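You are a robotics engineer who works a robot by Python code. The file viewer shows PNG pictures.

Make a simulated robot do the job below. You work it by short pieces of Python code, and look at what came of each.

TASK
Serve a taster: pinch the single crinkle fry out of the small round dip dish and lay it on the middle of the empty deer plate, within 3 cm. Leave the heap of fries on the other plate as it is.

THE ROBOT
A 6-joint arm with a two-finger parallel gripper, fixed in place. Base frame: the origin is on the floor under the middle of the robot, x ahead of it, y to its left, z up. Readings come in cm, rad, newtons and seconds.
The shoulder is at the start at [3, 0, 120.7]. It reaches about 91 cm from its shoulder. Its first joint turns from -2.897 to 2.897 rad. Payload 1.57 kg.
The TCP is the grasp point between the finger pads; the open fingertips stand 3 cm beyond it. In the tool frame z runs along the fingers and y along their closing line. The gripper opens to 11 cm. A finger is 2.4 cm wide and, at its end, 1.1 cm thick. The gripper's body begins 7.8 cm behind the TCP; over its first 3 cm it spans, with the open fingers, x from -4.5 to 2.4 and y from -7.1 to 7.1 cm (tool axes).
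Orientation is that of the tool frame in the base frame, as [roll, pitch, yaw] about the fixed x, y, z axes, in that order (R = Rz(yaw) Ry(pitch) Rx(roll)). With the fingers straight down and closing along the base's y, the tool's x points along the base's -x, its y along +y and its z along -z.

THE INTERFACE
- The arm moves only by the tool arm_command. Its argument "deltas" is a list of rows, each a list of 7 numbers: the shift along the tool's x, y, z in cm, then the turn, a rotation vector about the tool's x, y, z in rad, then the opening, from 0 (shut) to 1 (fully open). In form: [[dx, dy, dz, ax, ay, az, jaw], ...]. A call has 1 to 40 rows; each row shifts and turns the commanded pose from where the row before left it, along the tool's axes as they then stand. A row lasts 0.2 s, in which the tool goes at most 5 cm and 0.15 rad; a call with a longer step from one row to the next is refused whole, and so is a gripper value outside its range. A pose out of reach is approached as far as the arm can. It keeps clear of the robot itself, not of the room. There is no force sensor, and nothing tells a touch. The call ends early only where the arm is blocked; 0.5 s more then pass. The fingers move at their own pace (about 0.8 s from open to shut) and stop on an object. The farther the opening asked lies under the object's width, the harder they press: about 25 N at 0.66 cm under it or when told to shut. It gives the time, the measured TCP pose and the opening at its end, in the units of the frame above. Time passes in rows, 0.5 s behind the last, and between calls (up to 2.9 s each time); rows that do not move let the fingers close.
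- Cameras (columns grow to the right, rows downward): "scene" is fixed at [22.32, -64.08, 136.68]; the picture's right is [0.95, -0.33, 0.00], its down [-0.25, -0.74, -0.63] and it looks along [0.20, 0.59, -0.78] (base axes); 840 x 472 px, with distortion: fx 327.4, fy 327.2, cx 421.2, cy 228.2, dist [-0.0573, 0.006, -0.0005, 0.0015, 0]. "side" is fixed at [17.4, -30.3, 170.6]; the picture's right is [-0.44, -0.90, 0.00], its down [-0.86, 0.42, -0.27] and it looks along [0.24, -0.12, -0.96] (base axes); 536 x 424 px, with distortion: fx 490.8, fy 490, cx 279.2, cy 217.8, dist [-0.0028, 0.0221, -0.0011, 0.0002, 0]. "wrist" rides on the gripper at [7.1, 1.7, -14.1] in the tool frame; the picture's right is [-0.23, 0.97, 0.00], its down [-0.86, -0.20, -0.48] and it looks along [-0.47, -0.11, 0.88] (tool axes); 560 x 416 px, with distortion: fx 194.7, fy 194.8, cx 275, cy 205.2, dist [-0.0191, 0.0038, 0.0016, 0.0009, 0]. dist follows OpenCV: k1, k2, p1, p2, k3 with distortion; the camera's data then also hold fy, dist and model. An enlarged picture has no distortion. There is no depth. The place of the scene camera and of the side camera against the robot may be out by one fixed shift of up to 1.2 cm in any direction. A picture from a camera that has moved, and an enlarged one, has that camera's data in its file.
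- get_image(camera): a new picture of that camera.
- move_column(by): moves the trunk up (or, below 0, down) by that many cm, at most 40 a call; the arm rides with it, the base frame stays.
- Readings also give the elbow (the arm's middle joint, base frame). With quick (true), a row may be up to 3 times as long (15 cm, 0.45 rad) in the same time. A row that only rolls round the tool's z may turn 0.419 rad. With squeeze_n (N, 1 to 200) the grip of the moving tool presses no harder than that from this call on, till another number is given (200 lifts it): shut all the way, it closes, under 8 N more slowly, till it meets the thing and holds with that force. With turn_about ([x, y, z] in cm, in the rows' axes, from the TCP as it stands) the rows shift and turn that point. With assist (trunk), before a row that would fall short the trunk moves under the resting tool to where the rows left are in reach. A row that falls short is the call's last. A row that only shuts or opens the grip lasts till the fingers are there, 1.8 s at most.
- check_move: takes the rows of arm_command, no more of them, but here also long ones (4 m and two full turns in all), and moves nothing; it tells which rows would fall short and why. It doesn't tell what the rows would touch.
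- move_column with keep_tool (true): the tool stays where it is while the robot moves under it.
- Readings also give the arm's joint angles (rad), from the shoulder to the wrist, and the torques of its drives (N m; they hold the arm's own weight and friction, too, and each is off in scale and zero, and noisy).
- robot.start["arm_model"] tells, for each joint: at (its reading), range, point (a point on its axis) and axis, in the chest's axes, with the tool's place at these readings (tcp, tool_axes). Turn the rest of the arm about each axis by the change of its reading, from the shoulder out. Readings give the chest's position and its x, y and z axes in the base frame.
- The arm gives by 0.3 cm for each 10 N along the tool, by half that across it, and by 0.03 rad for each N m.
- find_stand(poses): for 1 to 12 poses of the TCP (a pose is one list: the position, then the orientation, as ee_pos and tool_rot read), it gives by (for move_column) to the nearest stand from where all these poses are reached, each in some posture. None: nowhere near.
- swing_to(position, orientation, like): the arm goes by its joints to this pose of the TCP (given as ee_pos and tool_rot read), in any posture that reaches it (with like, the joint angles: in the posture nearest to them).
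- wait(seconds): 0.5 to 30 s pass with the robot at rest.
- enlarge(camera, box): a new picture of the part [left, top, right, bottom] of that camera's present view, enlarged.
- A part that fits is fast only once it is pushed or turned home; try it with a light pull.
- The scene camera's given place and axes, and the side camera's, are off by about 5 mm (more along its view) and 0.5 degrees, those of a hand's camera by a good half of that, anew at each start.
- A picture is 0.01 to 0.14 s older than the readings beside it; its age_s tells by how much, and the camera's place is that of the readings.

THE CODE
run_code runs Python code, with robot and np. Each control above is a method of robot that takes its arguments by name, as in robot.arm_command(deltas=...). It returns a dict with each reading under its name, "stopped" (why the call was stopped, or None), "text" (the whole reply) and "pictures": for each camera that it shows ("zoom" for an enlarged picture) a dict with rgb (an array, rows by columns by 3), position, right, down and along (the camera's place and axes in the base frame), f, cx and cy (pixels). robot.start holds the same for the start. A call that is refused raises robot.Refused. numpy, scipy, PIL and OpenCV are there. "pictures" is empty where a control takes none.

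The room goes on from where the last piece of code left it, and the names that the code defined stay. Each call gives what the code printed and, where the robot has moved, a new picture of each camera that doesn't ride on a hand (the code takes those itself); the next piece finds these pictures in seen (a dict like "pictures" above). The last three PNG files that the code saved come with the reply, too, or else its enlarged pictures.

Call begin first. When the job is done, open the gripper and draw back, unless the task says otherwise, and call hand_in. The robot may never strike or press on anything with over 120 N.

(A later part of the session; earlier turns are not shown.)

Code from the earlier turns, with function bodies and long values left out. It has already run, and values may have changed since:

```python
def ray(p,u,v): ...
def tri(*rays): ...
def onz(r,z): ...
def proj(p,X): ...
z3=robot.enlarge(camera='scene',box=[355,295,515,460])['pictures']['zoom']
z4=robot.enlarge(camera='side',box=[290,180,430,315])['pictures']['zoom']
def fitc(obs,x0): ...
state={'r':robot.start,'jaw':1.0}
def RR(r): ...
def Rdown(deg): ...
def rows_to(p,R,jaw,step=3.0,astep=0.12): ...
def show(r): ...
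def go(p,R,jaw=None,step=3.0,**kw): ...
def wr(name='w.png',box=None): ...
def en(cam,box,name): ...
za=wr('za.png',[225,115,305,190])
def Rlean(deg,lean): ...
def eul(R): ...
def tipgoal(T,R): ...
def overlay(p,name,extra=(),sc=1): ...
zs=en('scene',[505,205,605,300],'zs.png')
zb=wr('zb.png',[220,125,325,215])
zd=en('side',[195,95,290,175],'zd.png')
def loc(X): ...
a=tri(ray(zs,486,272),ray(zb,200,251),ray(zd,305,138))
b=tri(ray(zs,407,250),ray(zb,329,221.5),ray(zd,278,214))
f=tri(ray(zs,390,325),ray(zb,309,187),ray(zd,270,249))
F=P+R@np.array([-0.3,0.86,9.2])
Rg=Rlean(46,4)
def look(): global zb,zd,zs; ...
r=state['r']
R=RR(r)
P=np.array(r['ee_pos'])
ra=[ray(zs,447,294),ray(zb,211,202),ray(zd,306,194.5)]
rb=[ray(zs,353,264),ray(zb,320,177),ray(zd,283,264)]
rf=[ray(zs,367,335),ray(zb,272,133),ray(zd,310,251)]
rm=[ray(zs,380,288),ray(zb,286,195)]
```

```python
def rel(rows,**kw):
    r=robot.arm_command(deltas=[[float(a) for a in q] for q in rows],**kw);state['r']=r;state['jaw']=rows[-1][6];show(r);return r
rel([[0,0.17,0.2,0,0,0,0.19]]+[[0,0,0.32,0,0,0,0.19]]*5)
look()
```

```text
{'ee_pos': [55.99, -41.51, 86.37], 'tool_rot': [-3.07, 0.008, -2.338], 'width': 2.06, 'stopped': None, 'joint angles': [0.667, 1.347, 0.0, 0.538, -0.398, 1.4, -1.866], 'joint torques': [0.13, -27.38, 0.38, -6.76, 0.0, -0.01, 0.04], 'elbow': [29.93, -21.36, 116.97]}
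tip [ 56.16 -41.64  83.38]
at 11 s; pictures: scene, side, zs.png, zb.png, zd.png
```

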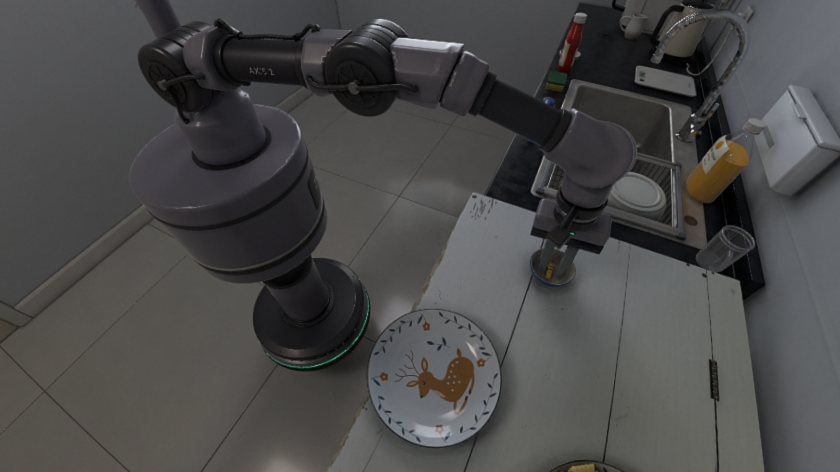

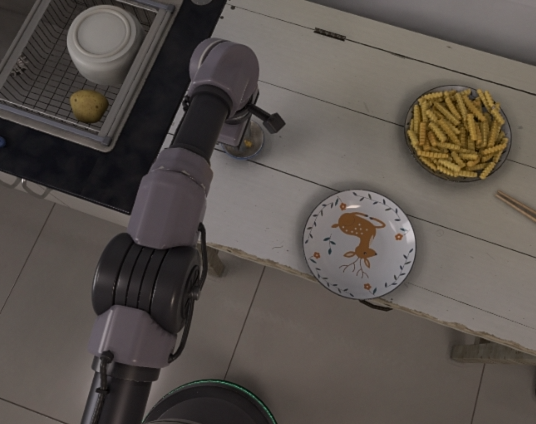

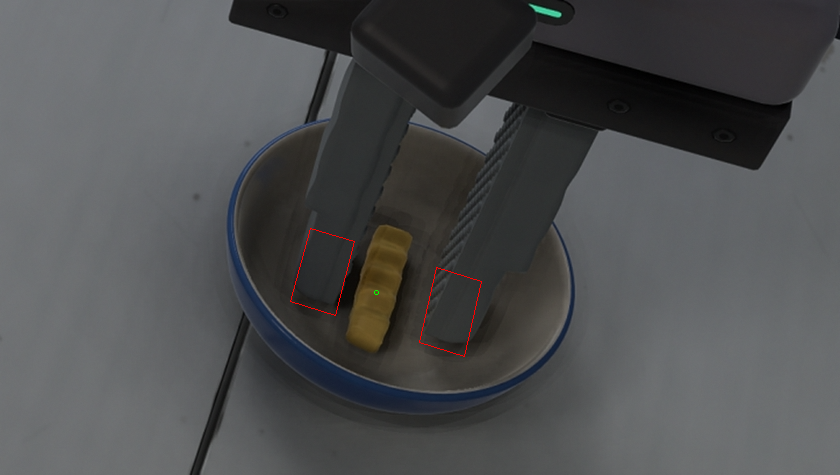

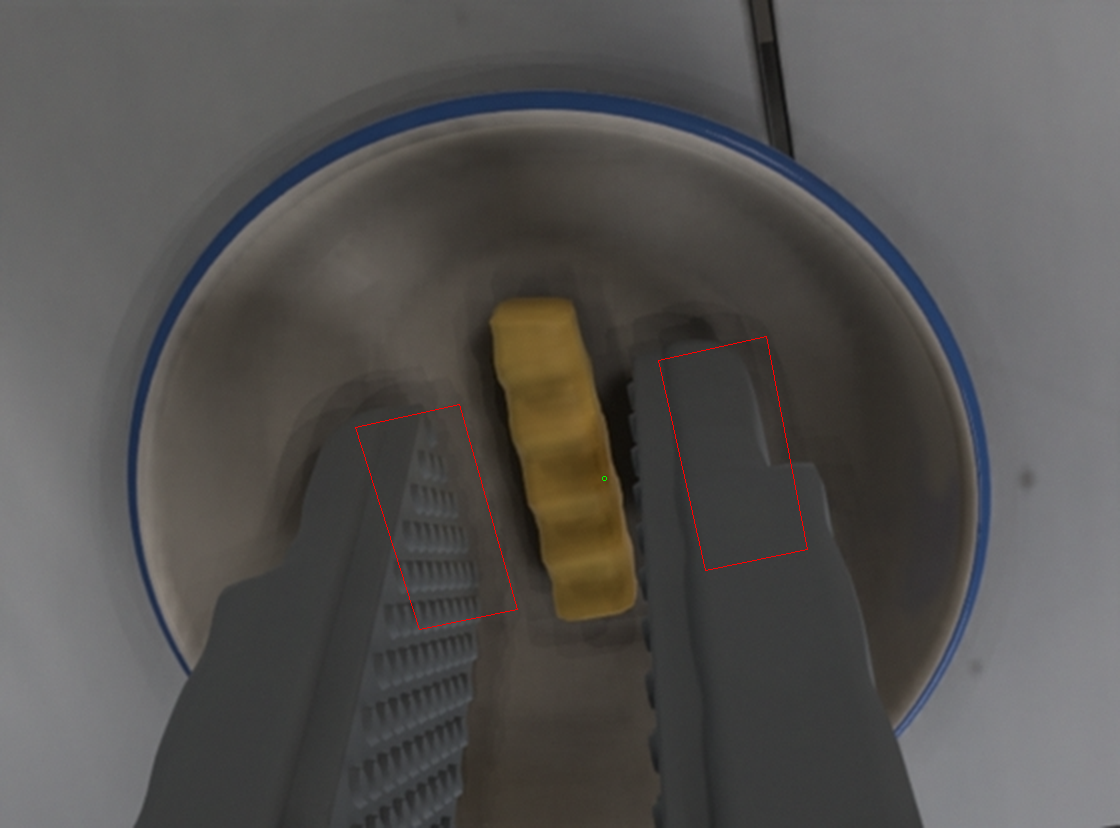

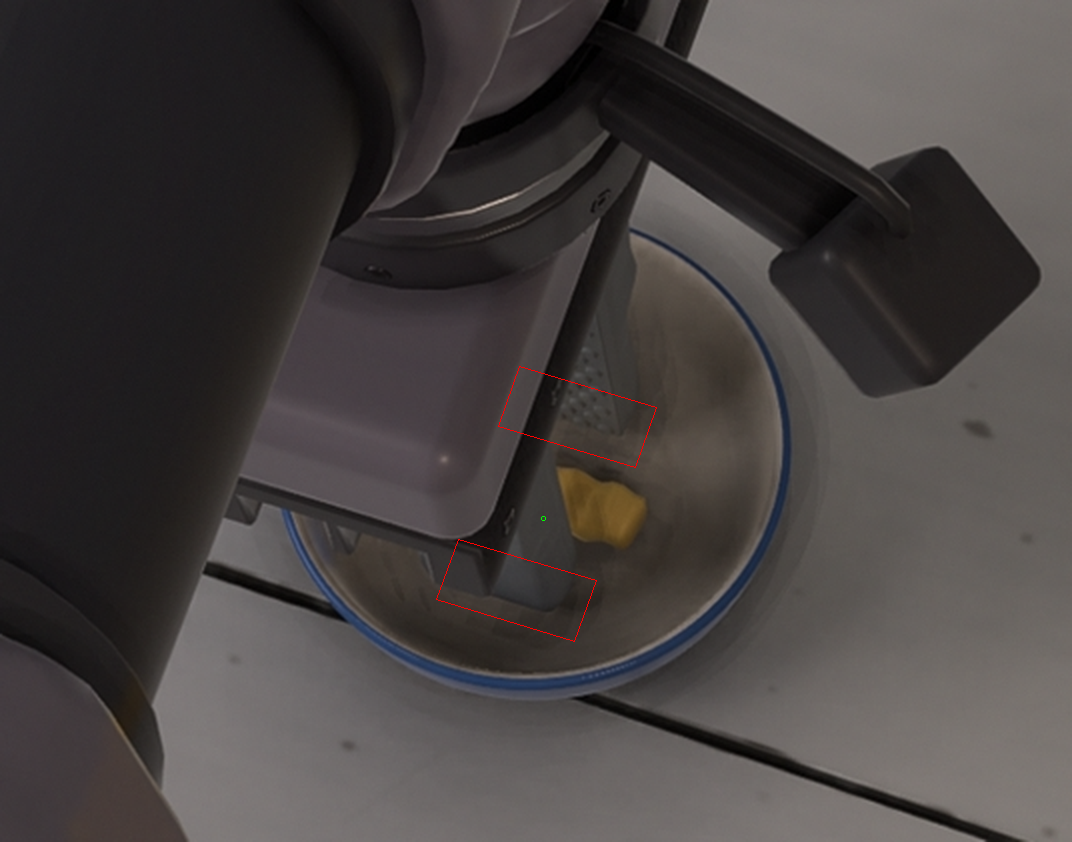

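```python
zs0=zs;zb0=zb
rel([[0,0.07,0.12,0,0,0,0.19],[0,0,0.13,0,0,0,0.19]])
zs=en('scene',[520,232,590,295],'zs.png');zb=wr('zb.png',[220,135,325,225])
r=state['r'];print('tip',(np.array(r['ee_pos'])+3*RR(r)[:,2]).round(2))
```

```text
{'ee_pos': [55.98, -41.58, 86.12], 'tool_rot': [-3.067, 0.01, -2.341], 'width': 2.06, 'stopped': None, 'joint angles': [0.667, 1.347, 0.0, 0.541, -0.396, 1.393, -1.864], 'joint torques': [-0.36, -26.7, 0.6, -7.01, -0.13, -0.05, 0.04], 'elbow': [30.26, -21.27, 116.71]}
tip [ 56.16 -41.71  83.13]
at 12 s; pictures: scene, side, zs.png, zb.png
```

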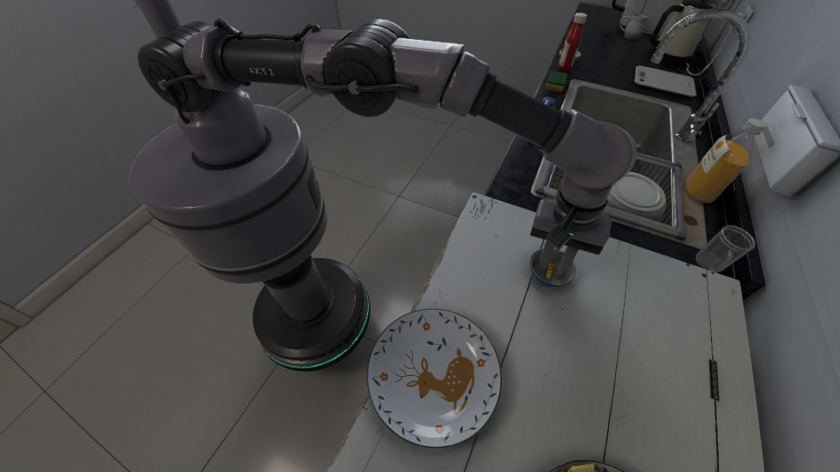

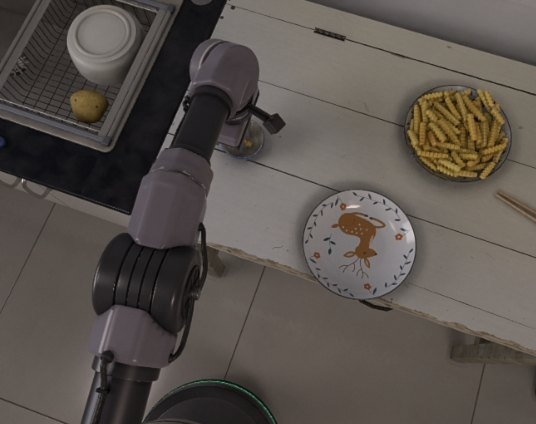

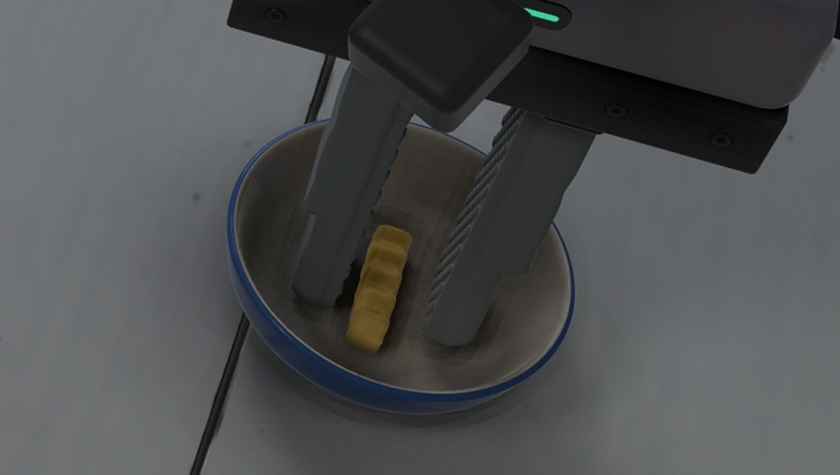

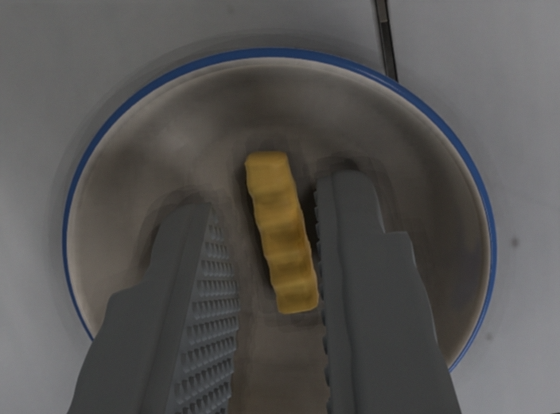

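```python
rel([[0,0,0,0,0,0,0.0]],squeeze_n=4)
r=robot.wait(seconds=1.0);state['r']=r;show(r)
zs=en('scene',[520,232,590,295],'zs.png');zb=wr('zb.png',[220,135,325,225])
```

```text
{'ee_pos': [55.98, -41.56, 86.14], 'tool_rot': [-3.066, 0.013, -2.341], 'width': 0.82, 'stopped': None, 'joint angles': [0.668, 1.349, 0.0, 0.536, -0.391, 1.398, -1.869], 'joint torques': [0.52, -24.75, 0.83, -6.12, -0.02, 0.08, -0.03], 'elbow': [29.89, -21.43, 116.65]}
{'ee_pos': [55.98, -41.58, 86.13], 'tool_rot': [-3.075, 0.012, -2.34], 'width': 0.85, 'stopped': None, 'joint angles': [0.668, 1.368, 0.0, 0.499, -0.405, 1.431, -1.881], 'joint torques': [-0.14, -24.81, 0.68, -5.96, -0.15, 0.13, 0.04], 'elbow': [30.28, -20.98, 116.17]}
at 15 s; pictures: scene, side, zs.png, zb.png
```

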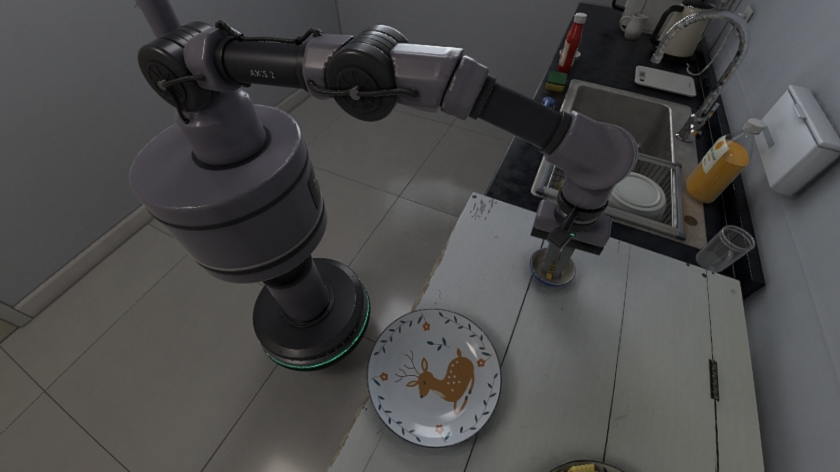

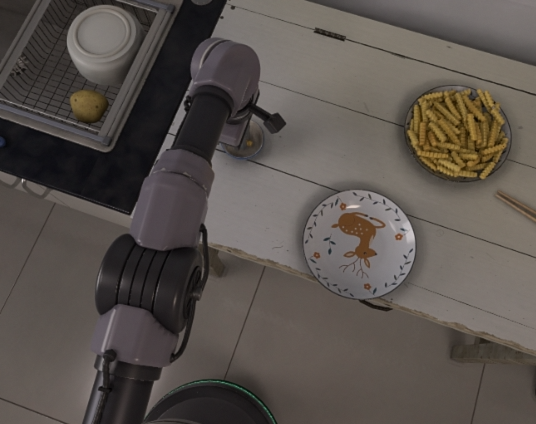

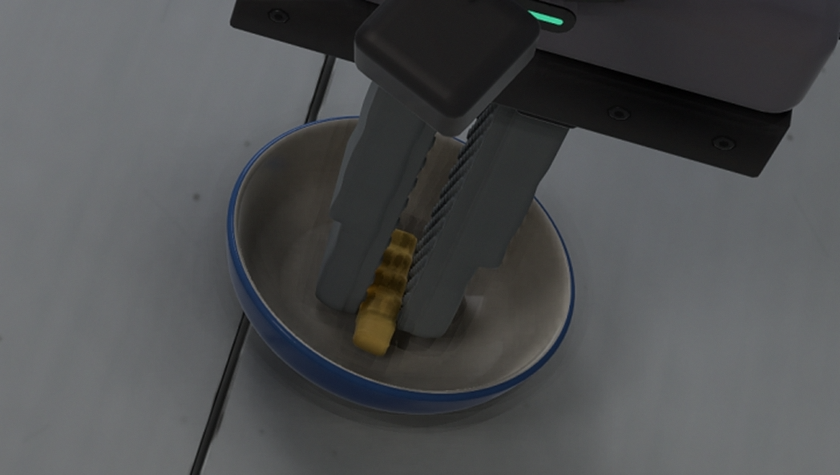

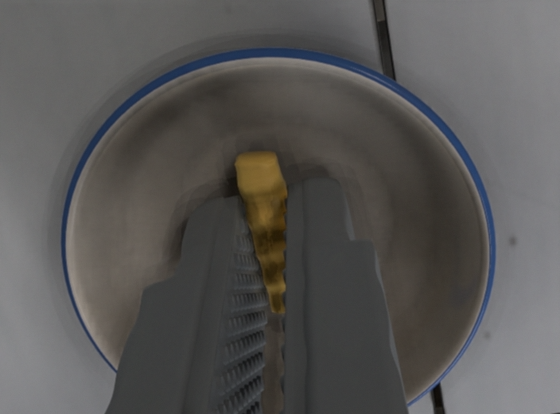

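```python
Pg=np.array(state['r']['ee_pos'])
rel([[0,0,-0.3,0,0,0,0]]*3+[[0,0,-0.8,0,0,0,0]]*8)
zs=en('scene',[505,205,605,300],'zs.png');zb=wr('zb.png',[220,135,325,225])
```

```text
{'ee_pos': [55.52, -41.18, 93.27], 'tool_rot': [-3.077, 0.01, -2.34], 'width': 0.85, 'stopped': None, 'joint angles': [0.667, 1.218, 0.0, 0.579, -0.438, 1.518, -1.911], 'joint torques': [-0.25, -25.93, 0.38, -7.51, -0.15, 0.09, 0.02], 'elbow': [29.02, -20.59, 121.3]}
at 17 s; pictures: scene, side, zs.png, zb.png
```

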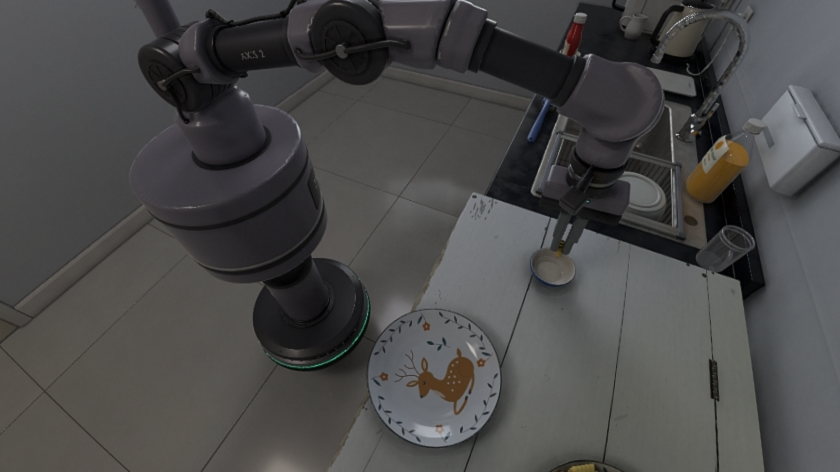

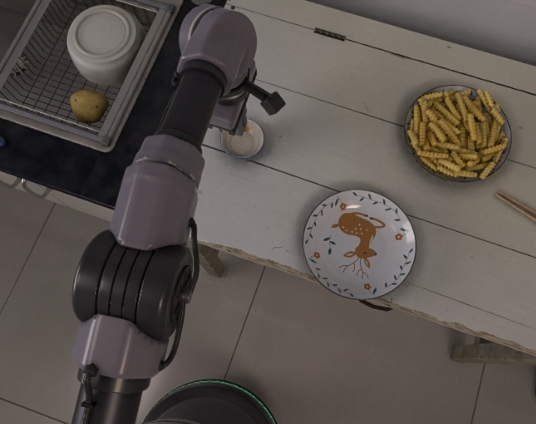

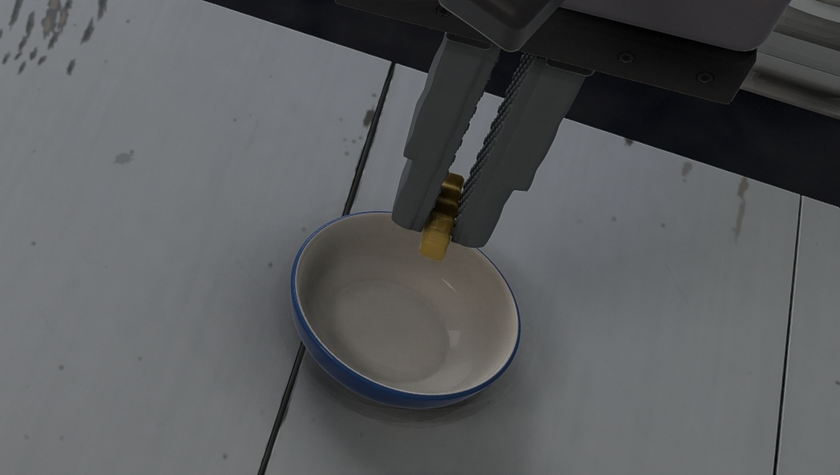

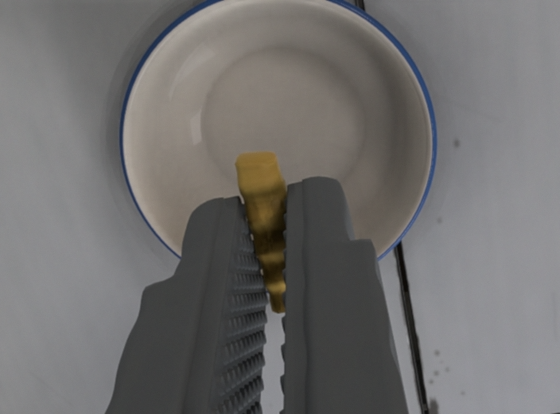

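```python
C=np.array([28.6,-51.8]);Rp=Rdown(35)
rows=rows_to([C[0],C[1],93.0],Rp,0.0,2.0)
t=robot.check_move(deltas=rows)['text'];print(t)
if 'every row' in t:
    go([C[0],C[1],93.0],Rp,0.0,step=2.0)
    wp=wr('zb.png',[150,50,400,260])
    overlay(wp,'zb.png',[[28.6,-51.8,82.65],[26.83,-52.38,82.65],[25.82,-54.09,82.6]],2)
```

```text
every row is in reach
{'ee_pos': [28.49, -51.69, 92.91], 'tool_rot': [-3.14, 0.006, -2.524], 'width': 0.85, 'stopped': None, 'joint angles': [1.115, 0.895, 0.0, 1.25, -0.312, 1.168, -2.056], 'joint torques': [-0.24, -22.2, 0.81, -6.73, -0.05, 0.18, 0.02], 'elbow': [15.76, -26.11, 131.15]}
at 21 s; pictures: scene, side, zb.png
```

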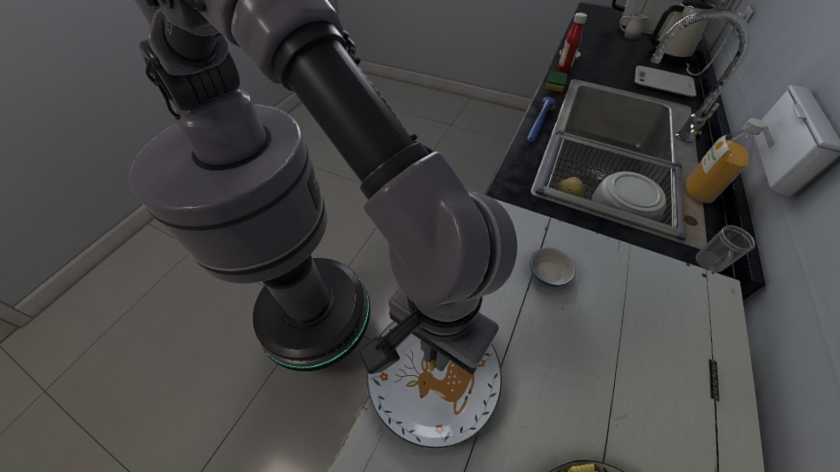

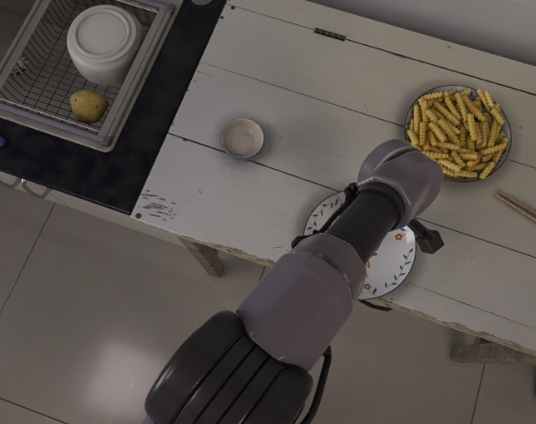

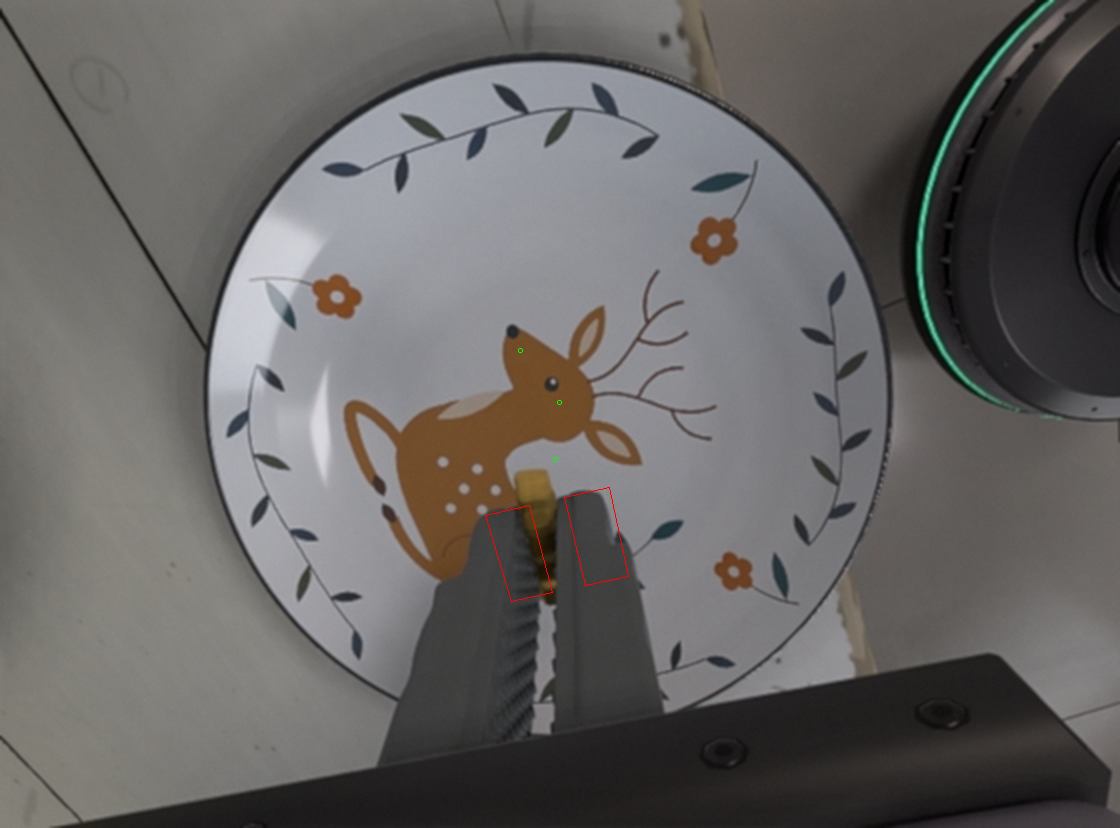

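```python
go([C[0],C[1],88.0],Rp,0.0,step=1.0)
go([C[0],C[1],86.3],Rp,0.0,step=0.4)
zs=en('scene',[395,345,475,410],'zs.png');zb=wr('zb.png',[205,110,340,230])
print(tri(ray(wp,552/2,383/2),ray(z3,389,247),ray(z4,283,228)))
```

```text
{'ee_pos': [28.75, -51.78, 88.05], 'tool_rot': [-3.135, -0.003, -2.531], 'width': 0.85, 'stopped': None, 'joint angles': [1.11, 0.979, 0.0, 1.251, -0.286, 1.058, -2.002], 'joint torques': [0.22, -23.54, 0.31, -6.13, -0.09, -0.01, 0.09], 'elbow': [16.66, -27.33, 129.05]}
{'ee_pos': [28.47, -51.98, 86.33], 'tool_rot': [3.139, -0.006, -2.534], 'width': 0.85, 'stopped': None, 'joint angles': [1.112, 1.012, 0.0, 1.243, -0.286, 1.035, -1.991], 'joint torques': [0.01, -24.13, 0.75, -5.78, -0.01, 0.08, 0.08], 'elbow': [16.54, -27.75, 127.61]}
(array([ 26.74, -52.51,  82.18]), [np.float64(0.37), np.float64(0.24), np.float64(0.18)])
at 23 s; pictures: scene, side, zs.png, zb.png
```

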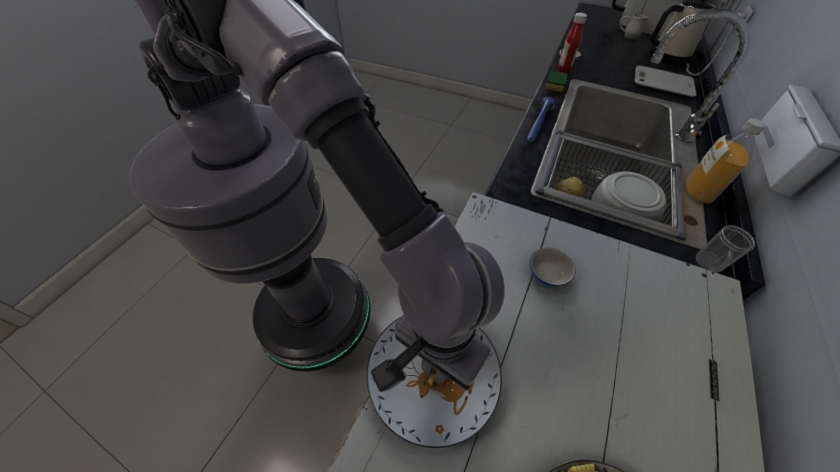

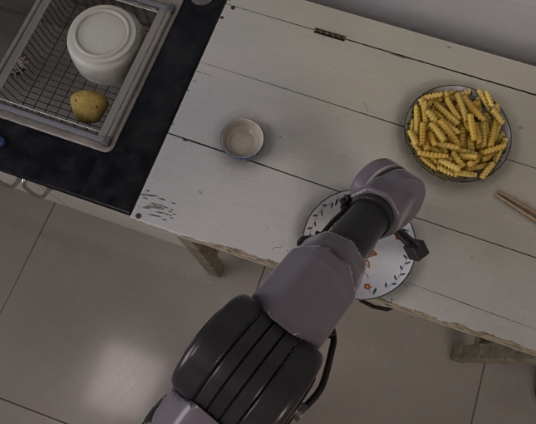

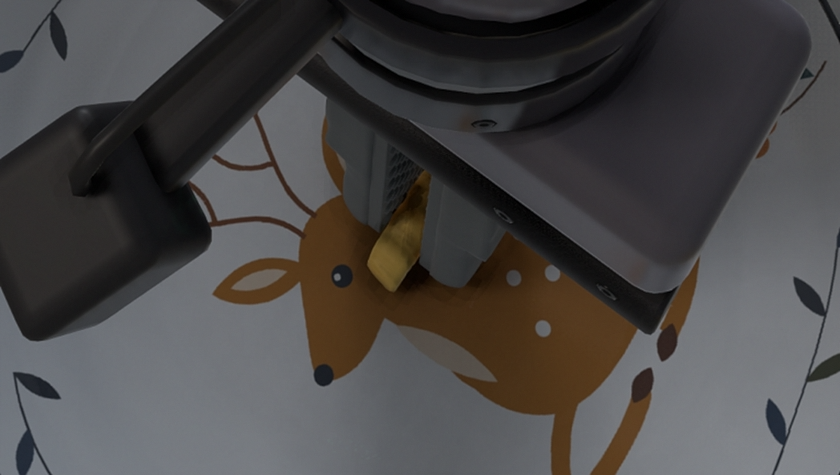

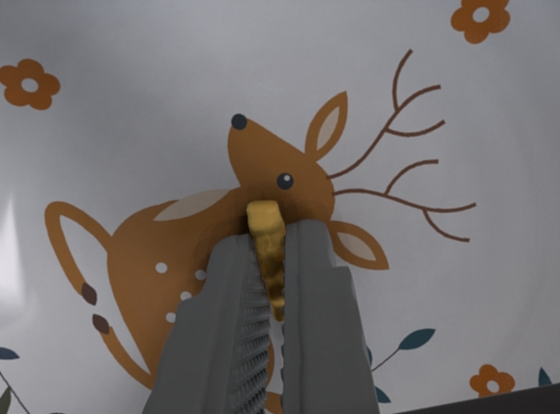

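```python
for a,b in (((552,383),(285,181)),((513,331),(239,122)),((443,462),(161,268)),((641,464),(388,268))):
    print(tri(ray(wp,a[0]/2-.25,a[1]/2-.25),ray(zb,*b)))
for i in range(2):
    r=rel([[0,0,0.2,0,0,0,0]])
zs=en('scene',[395,345,475,410],'zs.png');zb2=wr('zb.png',[205,110,340,230])
```

```text
(array([ 26.23, -52.88,  83.33]), [np.float64(0.05), np.float64(0.05)])
(array([ 25.14, -54.5 ,  84.05]), [np.float64(0.03), np.float64(0.03)])
(array([ 30.06, -55.21,  82.74]), [np.float64(0.02), np.float64(0.02)])
(array([ 27.82, -49.  ,  82.15]), [np.float64(0.05), np.float64(0.05)])
{'ee_pos': [28.55, -52.02, 86.13], 'tool_rot': [3.139, -0.006, -2.534], 'width': 0.85, 'stopped': None, 'joint angles': [1.11, 1.018, 0.0, 1.237, -0.286, 1.037, -1.991], 'joint torques': [0.08, -23.09, 0.12, -5.35, -0.03, 0.16, 0.05], 'elbow': [16.85, -27.86, 127.33]}
{'ee_pos': [28.54, -52.03, 86.09], 'tool_rot': [3.137, 0.003, -2.533], 'width': 0.86, 'stopped': None, 'joint angles': [1.114, 1.023, 0.0, 1.227, -0.279, 1.047, -2.004], 'joint torques': [-0.23, -21.13, 0.36, -5.67, 0.06, -0.04, 0.05], 'elbow': [16.83, -28.05, 127.6]}
at 24 s; pictures: scene, side, zs.png, zb.png
```

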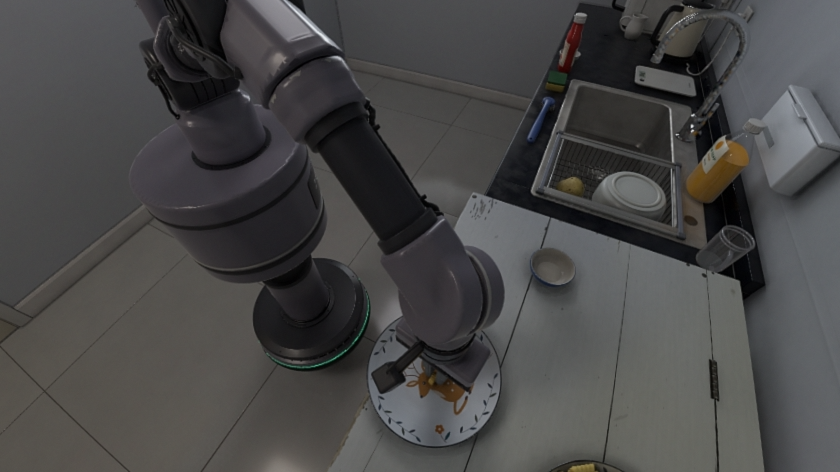

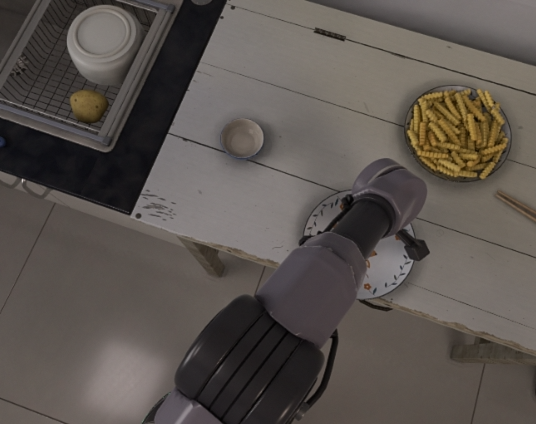

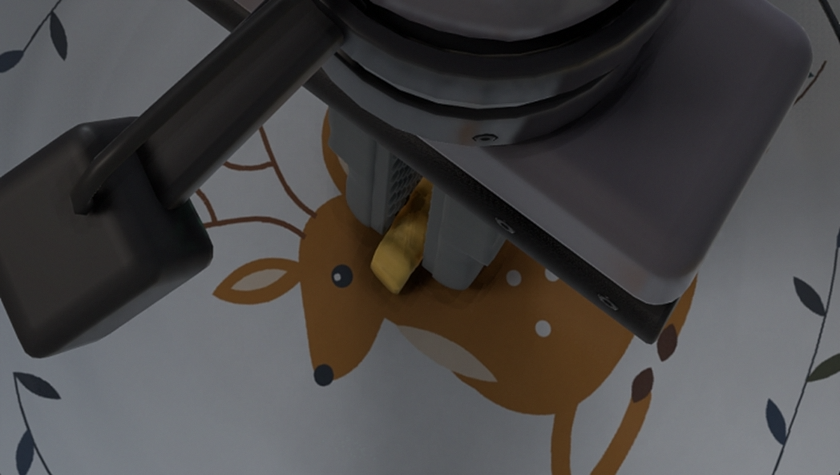

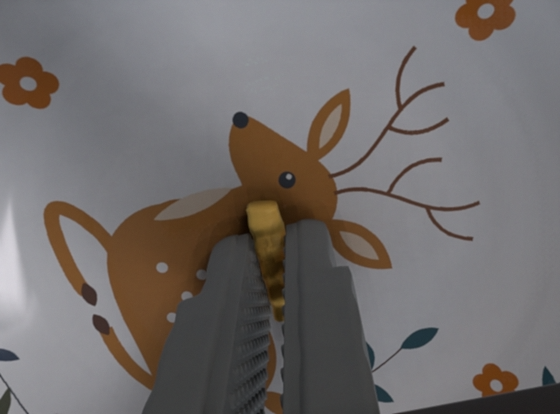

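```python
rel([[0,0,-0.17,0,0,0,0]])
rel([[0,0,0,0,0,0,0.2]])
r=robot.wait(seconds=0.6);state['r']=r;show(r)
zb=wr('zb.png',[205,110,340,230])
rel([[0,0,-0.4,0,0,0,0.2]]*3+[[0,0,-1.2,0,0,0,0.2]]*8)
zb2=wr('zb2.png',[150,50,400,260])
```

```text
{'ee_pos': [28.6, -52.09, 86.05], 'tool_rot': [3.136, 0.003, -2.531], 'width': 0.85, 'stopped': None, 'joint angles': [1.114, 1.025, 0.0, 1.225, -0.281, 1.051, -2.005], 'joint torques': [0.5, -22.72, 0.59, -6.26, -0.08, 0.02, 0.06], 'elbow': [16.93, -28.12, 127.43]}
{'ee_pos': [28.6, -52.09, 86.05], 'tool_rot': [3.136, 0.003, -2.531], 'width': 2.25, 'stopped': None, 'joint angles': [1.114, 1.025, 0.0, 1.225, -0.281, 1.051, -2.005], 'joint torques': [0.08, -23.44, 0.55, -5.95, -0.11, 0.11, -0.04], 'elbow': [16.93, -28.12, 127.43]}
{'ee_pos': [28.6, -52.09, 86.05], 'tool_rot': [3.136, 0.003, -2.531], 'width': 2.25, 'stopped': None, 'joint angles': [1.114, 1.025, 0.0, 1.225, -0.281, 1.051, -2.005], 'joint torques': [0.09, -23.59, 0.7, -6.39, -0.03, 0.08, -0.02], 'elbow': [16.93, -28.12, 127.43]}
{'ee_pos': [28.55, -51.99, 96.88], 'tool_rot': [3.136, 0.003, -2.531], 'width': 2.25, 'stopped': None, 'joint angles': [1.115, 0.852, 0.0, 1.199, -0.36, 1.29, -2.084], 'joint torques': [0.07, -22.27, 0.29, -7.2, -0.2, 0.15, -0.05], 'elbow': [15.53, -25.34, 132.8]}
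at 29 s; pictures: scene, side, zb.png, zb2.png
```

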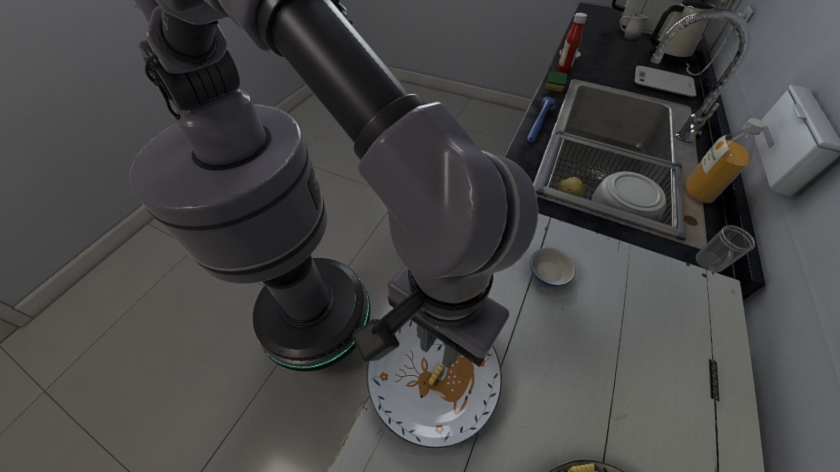

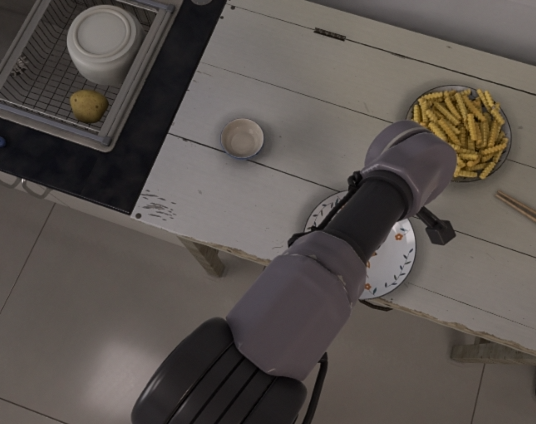

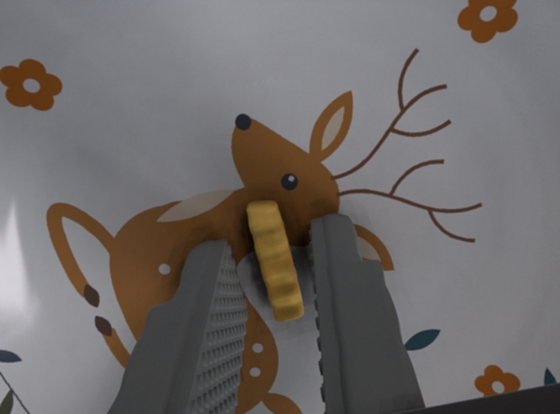

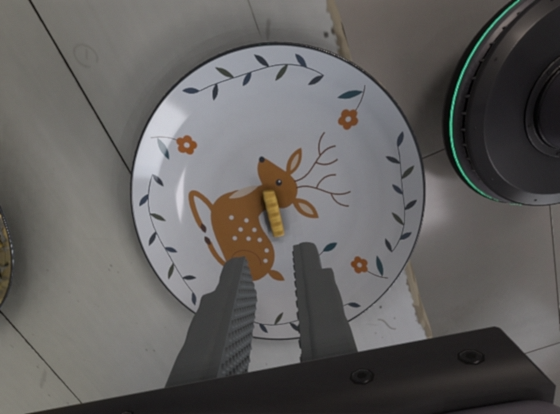

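```python
Rh=Rdown(10)
t=robot.check_move(deltas=rows_to([41,-23,106],Rh,1.0))['text'];print(t)
if 'every row' in t: go([41,-23,106],Rh,1.0)
e3=en('scene',[355,295,515,460],'z3.png');e4=en('side',[290,180,430,315],'z4.png');e5=en('side',[395,75,525,195],'z5.png')
```

```text
every row is in reach
{'ee_pos': [41.19, -23.09, 105.86], 'tool_rot': [-3.135, -0.001, -2.973], 'width': 11.01, 'stopped': None, 'joint angles': [0.539, 0.36, 0.0, 1.758, -0.337, 1.197, -1.035], 'joint torques': [-0.16, -15.4, 0.47, -6.82, -0.05, 0.15, 0.02], 'elbow': [16.39, -7.89, 143.73]}
at 32 s; pictures: scene, side, z3.png, z4.png, z5.png
```

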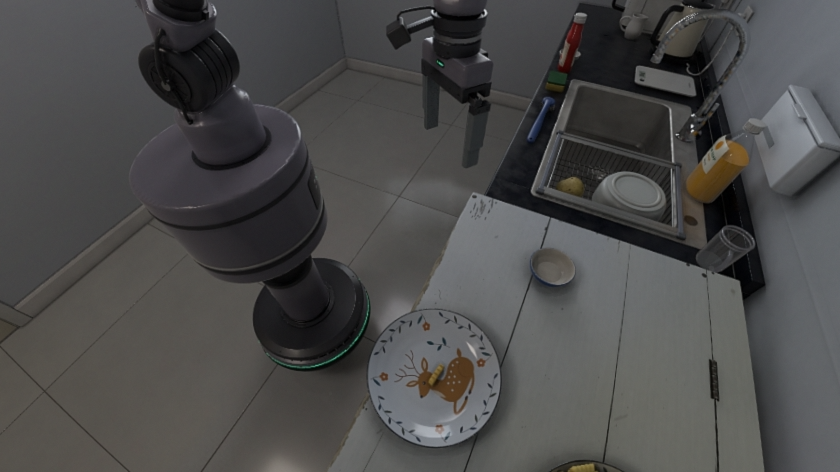

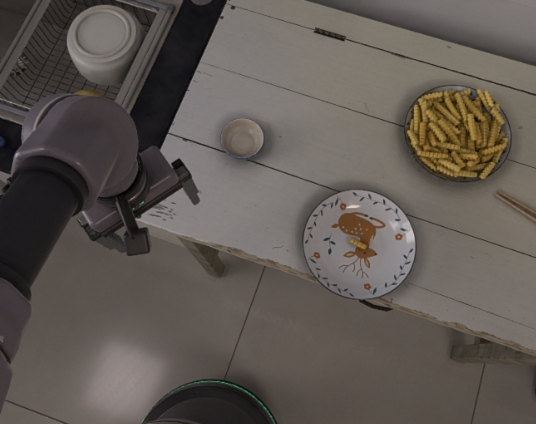

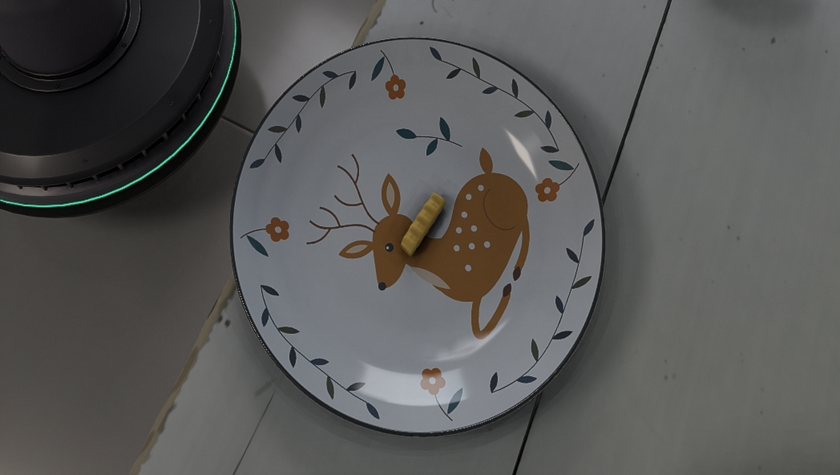

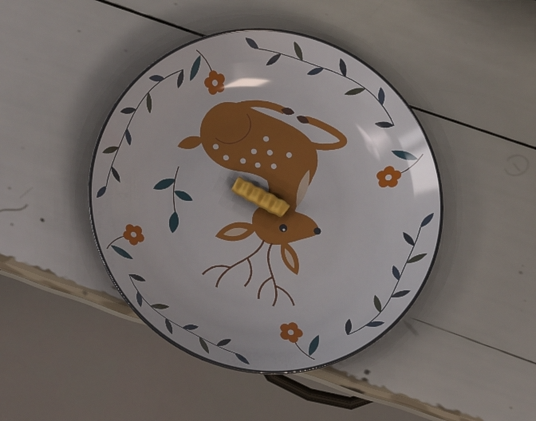

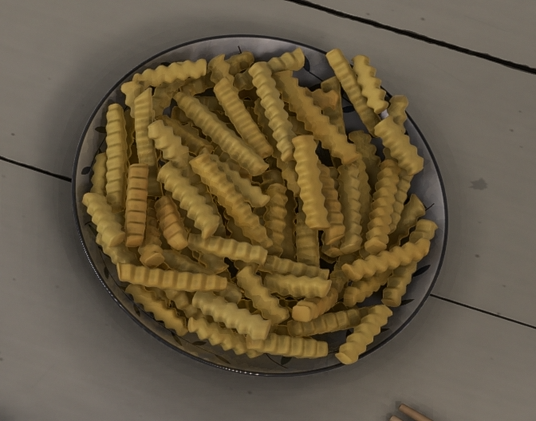

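```python
q=tri(ray(e3,423,224),ray(e4,261,197));print(q,np.hypot(q[0][0]-28.63,q[0][1]+51.73))
```

```text
(array([ 28.98, -51.98,  83.16]), [np.float64(0.03), np.float64(0.03)]) 0.4301162633521325
at 32 s; pictures: none, as the robot has not moved
```

Request:
hand_in()

```text
Handed in.
```

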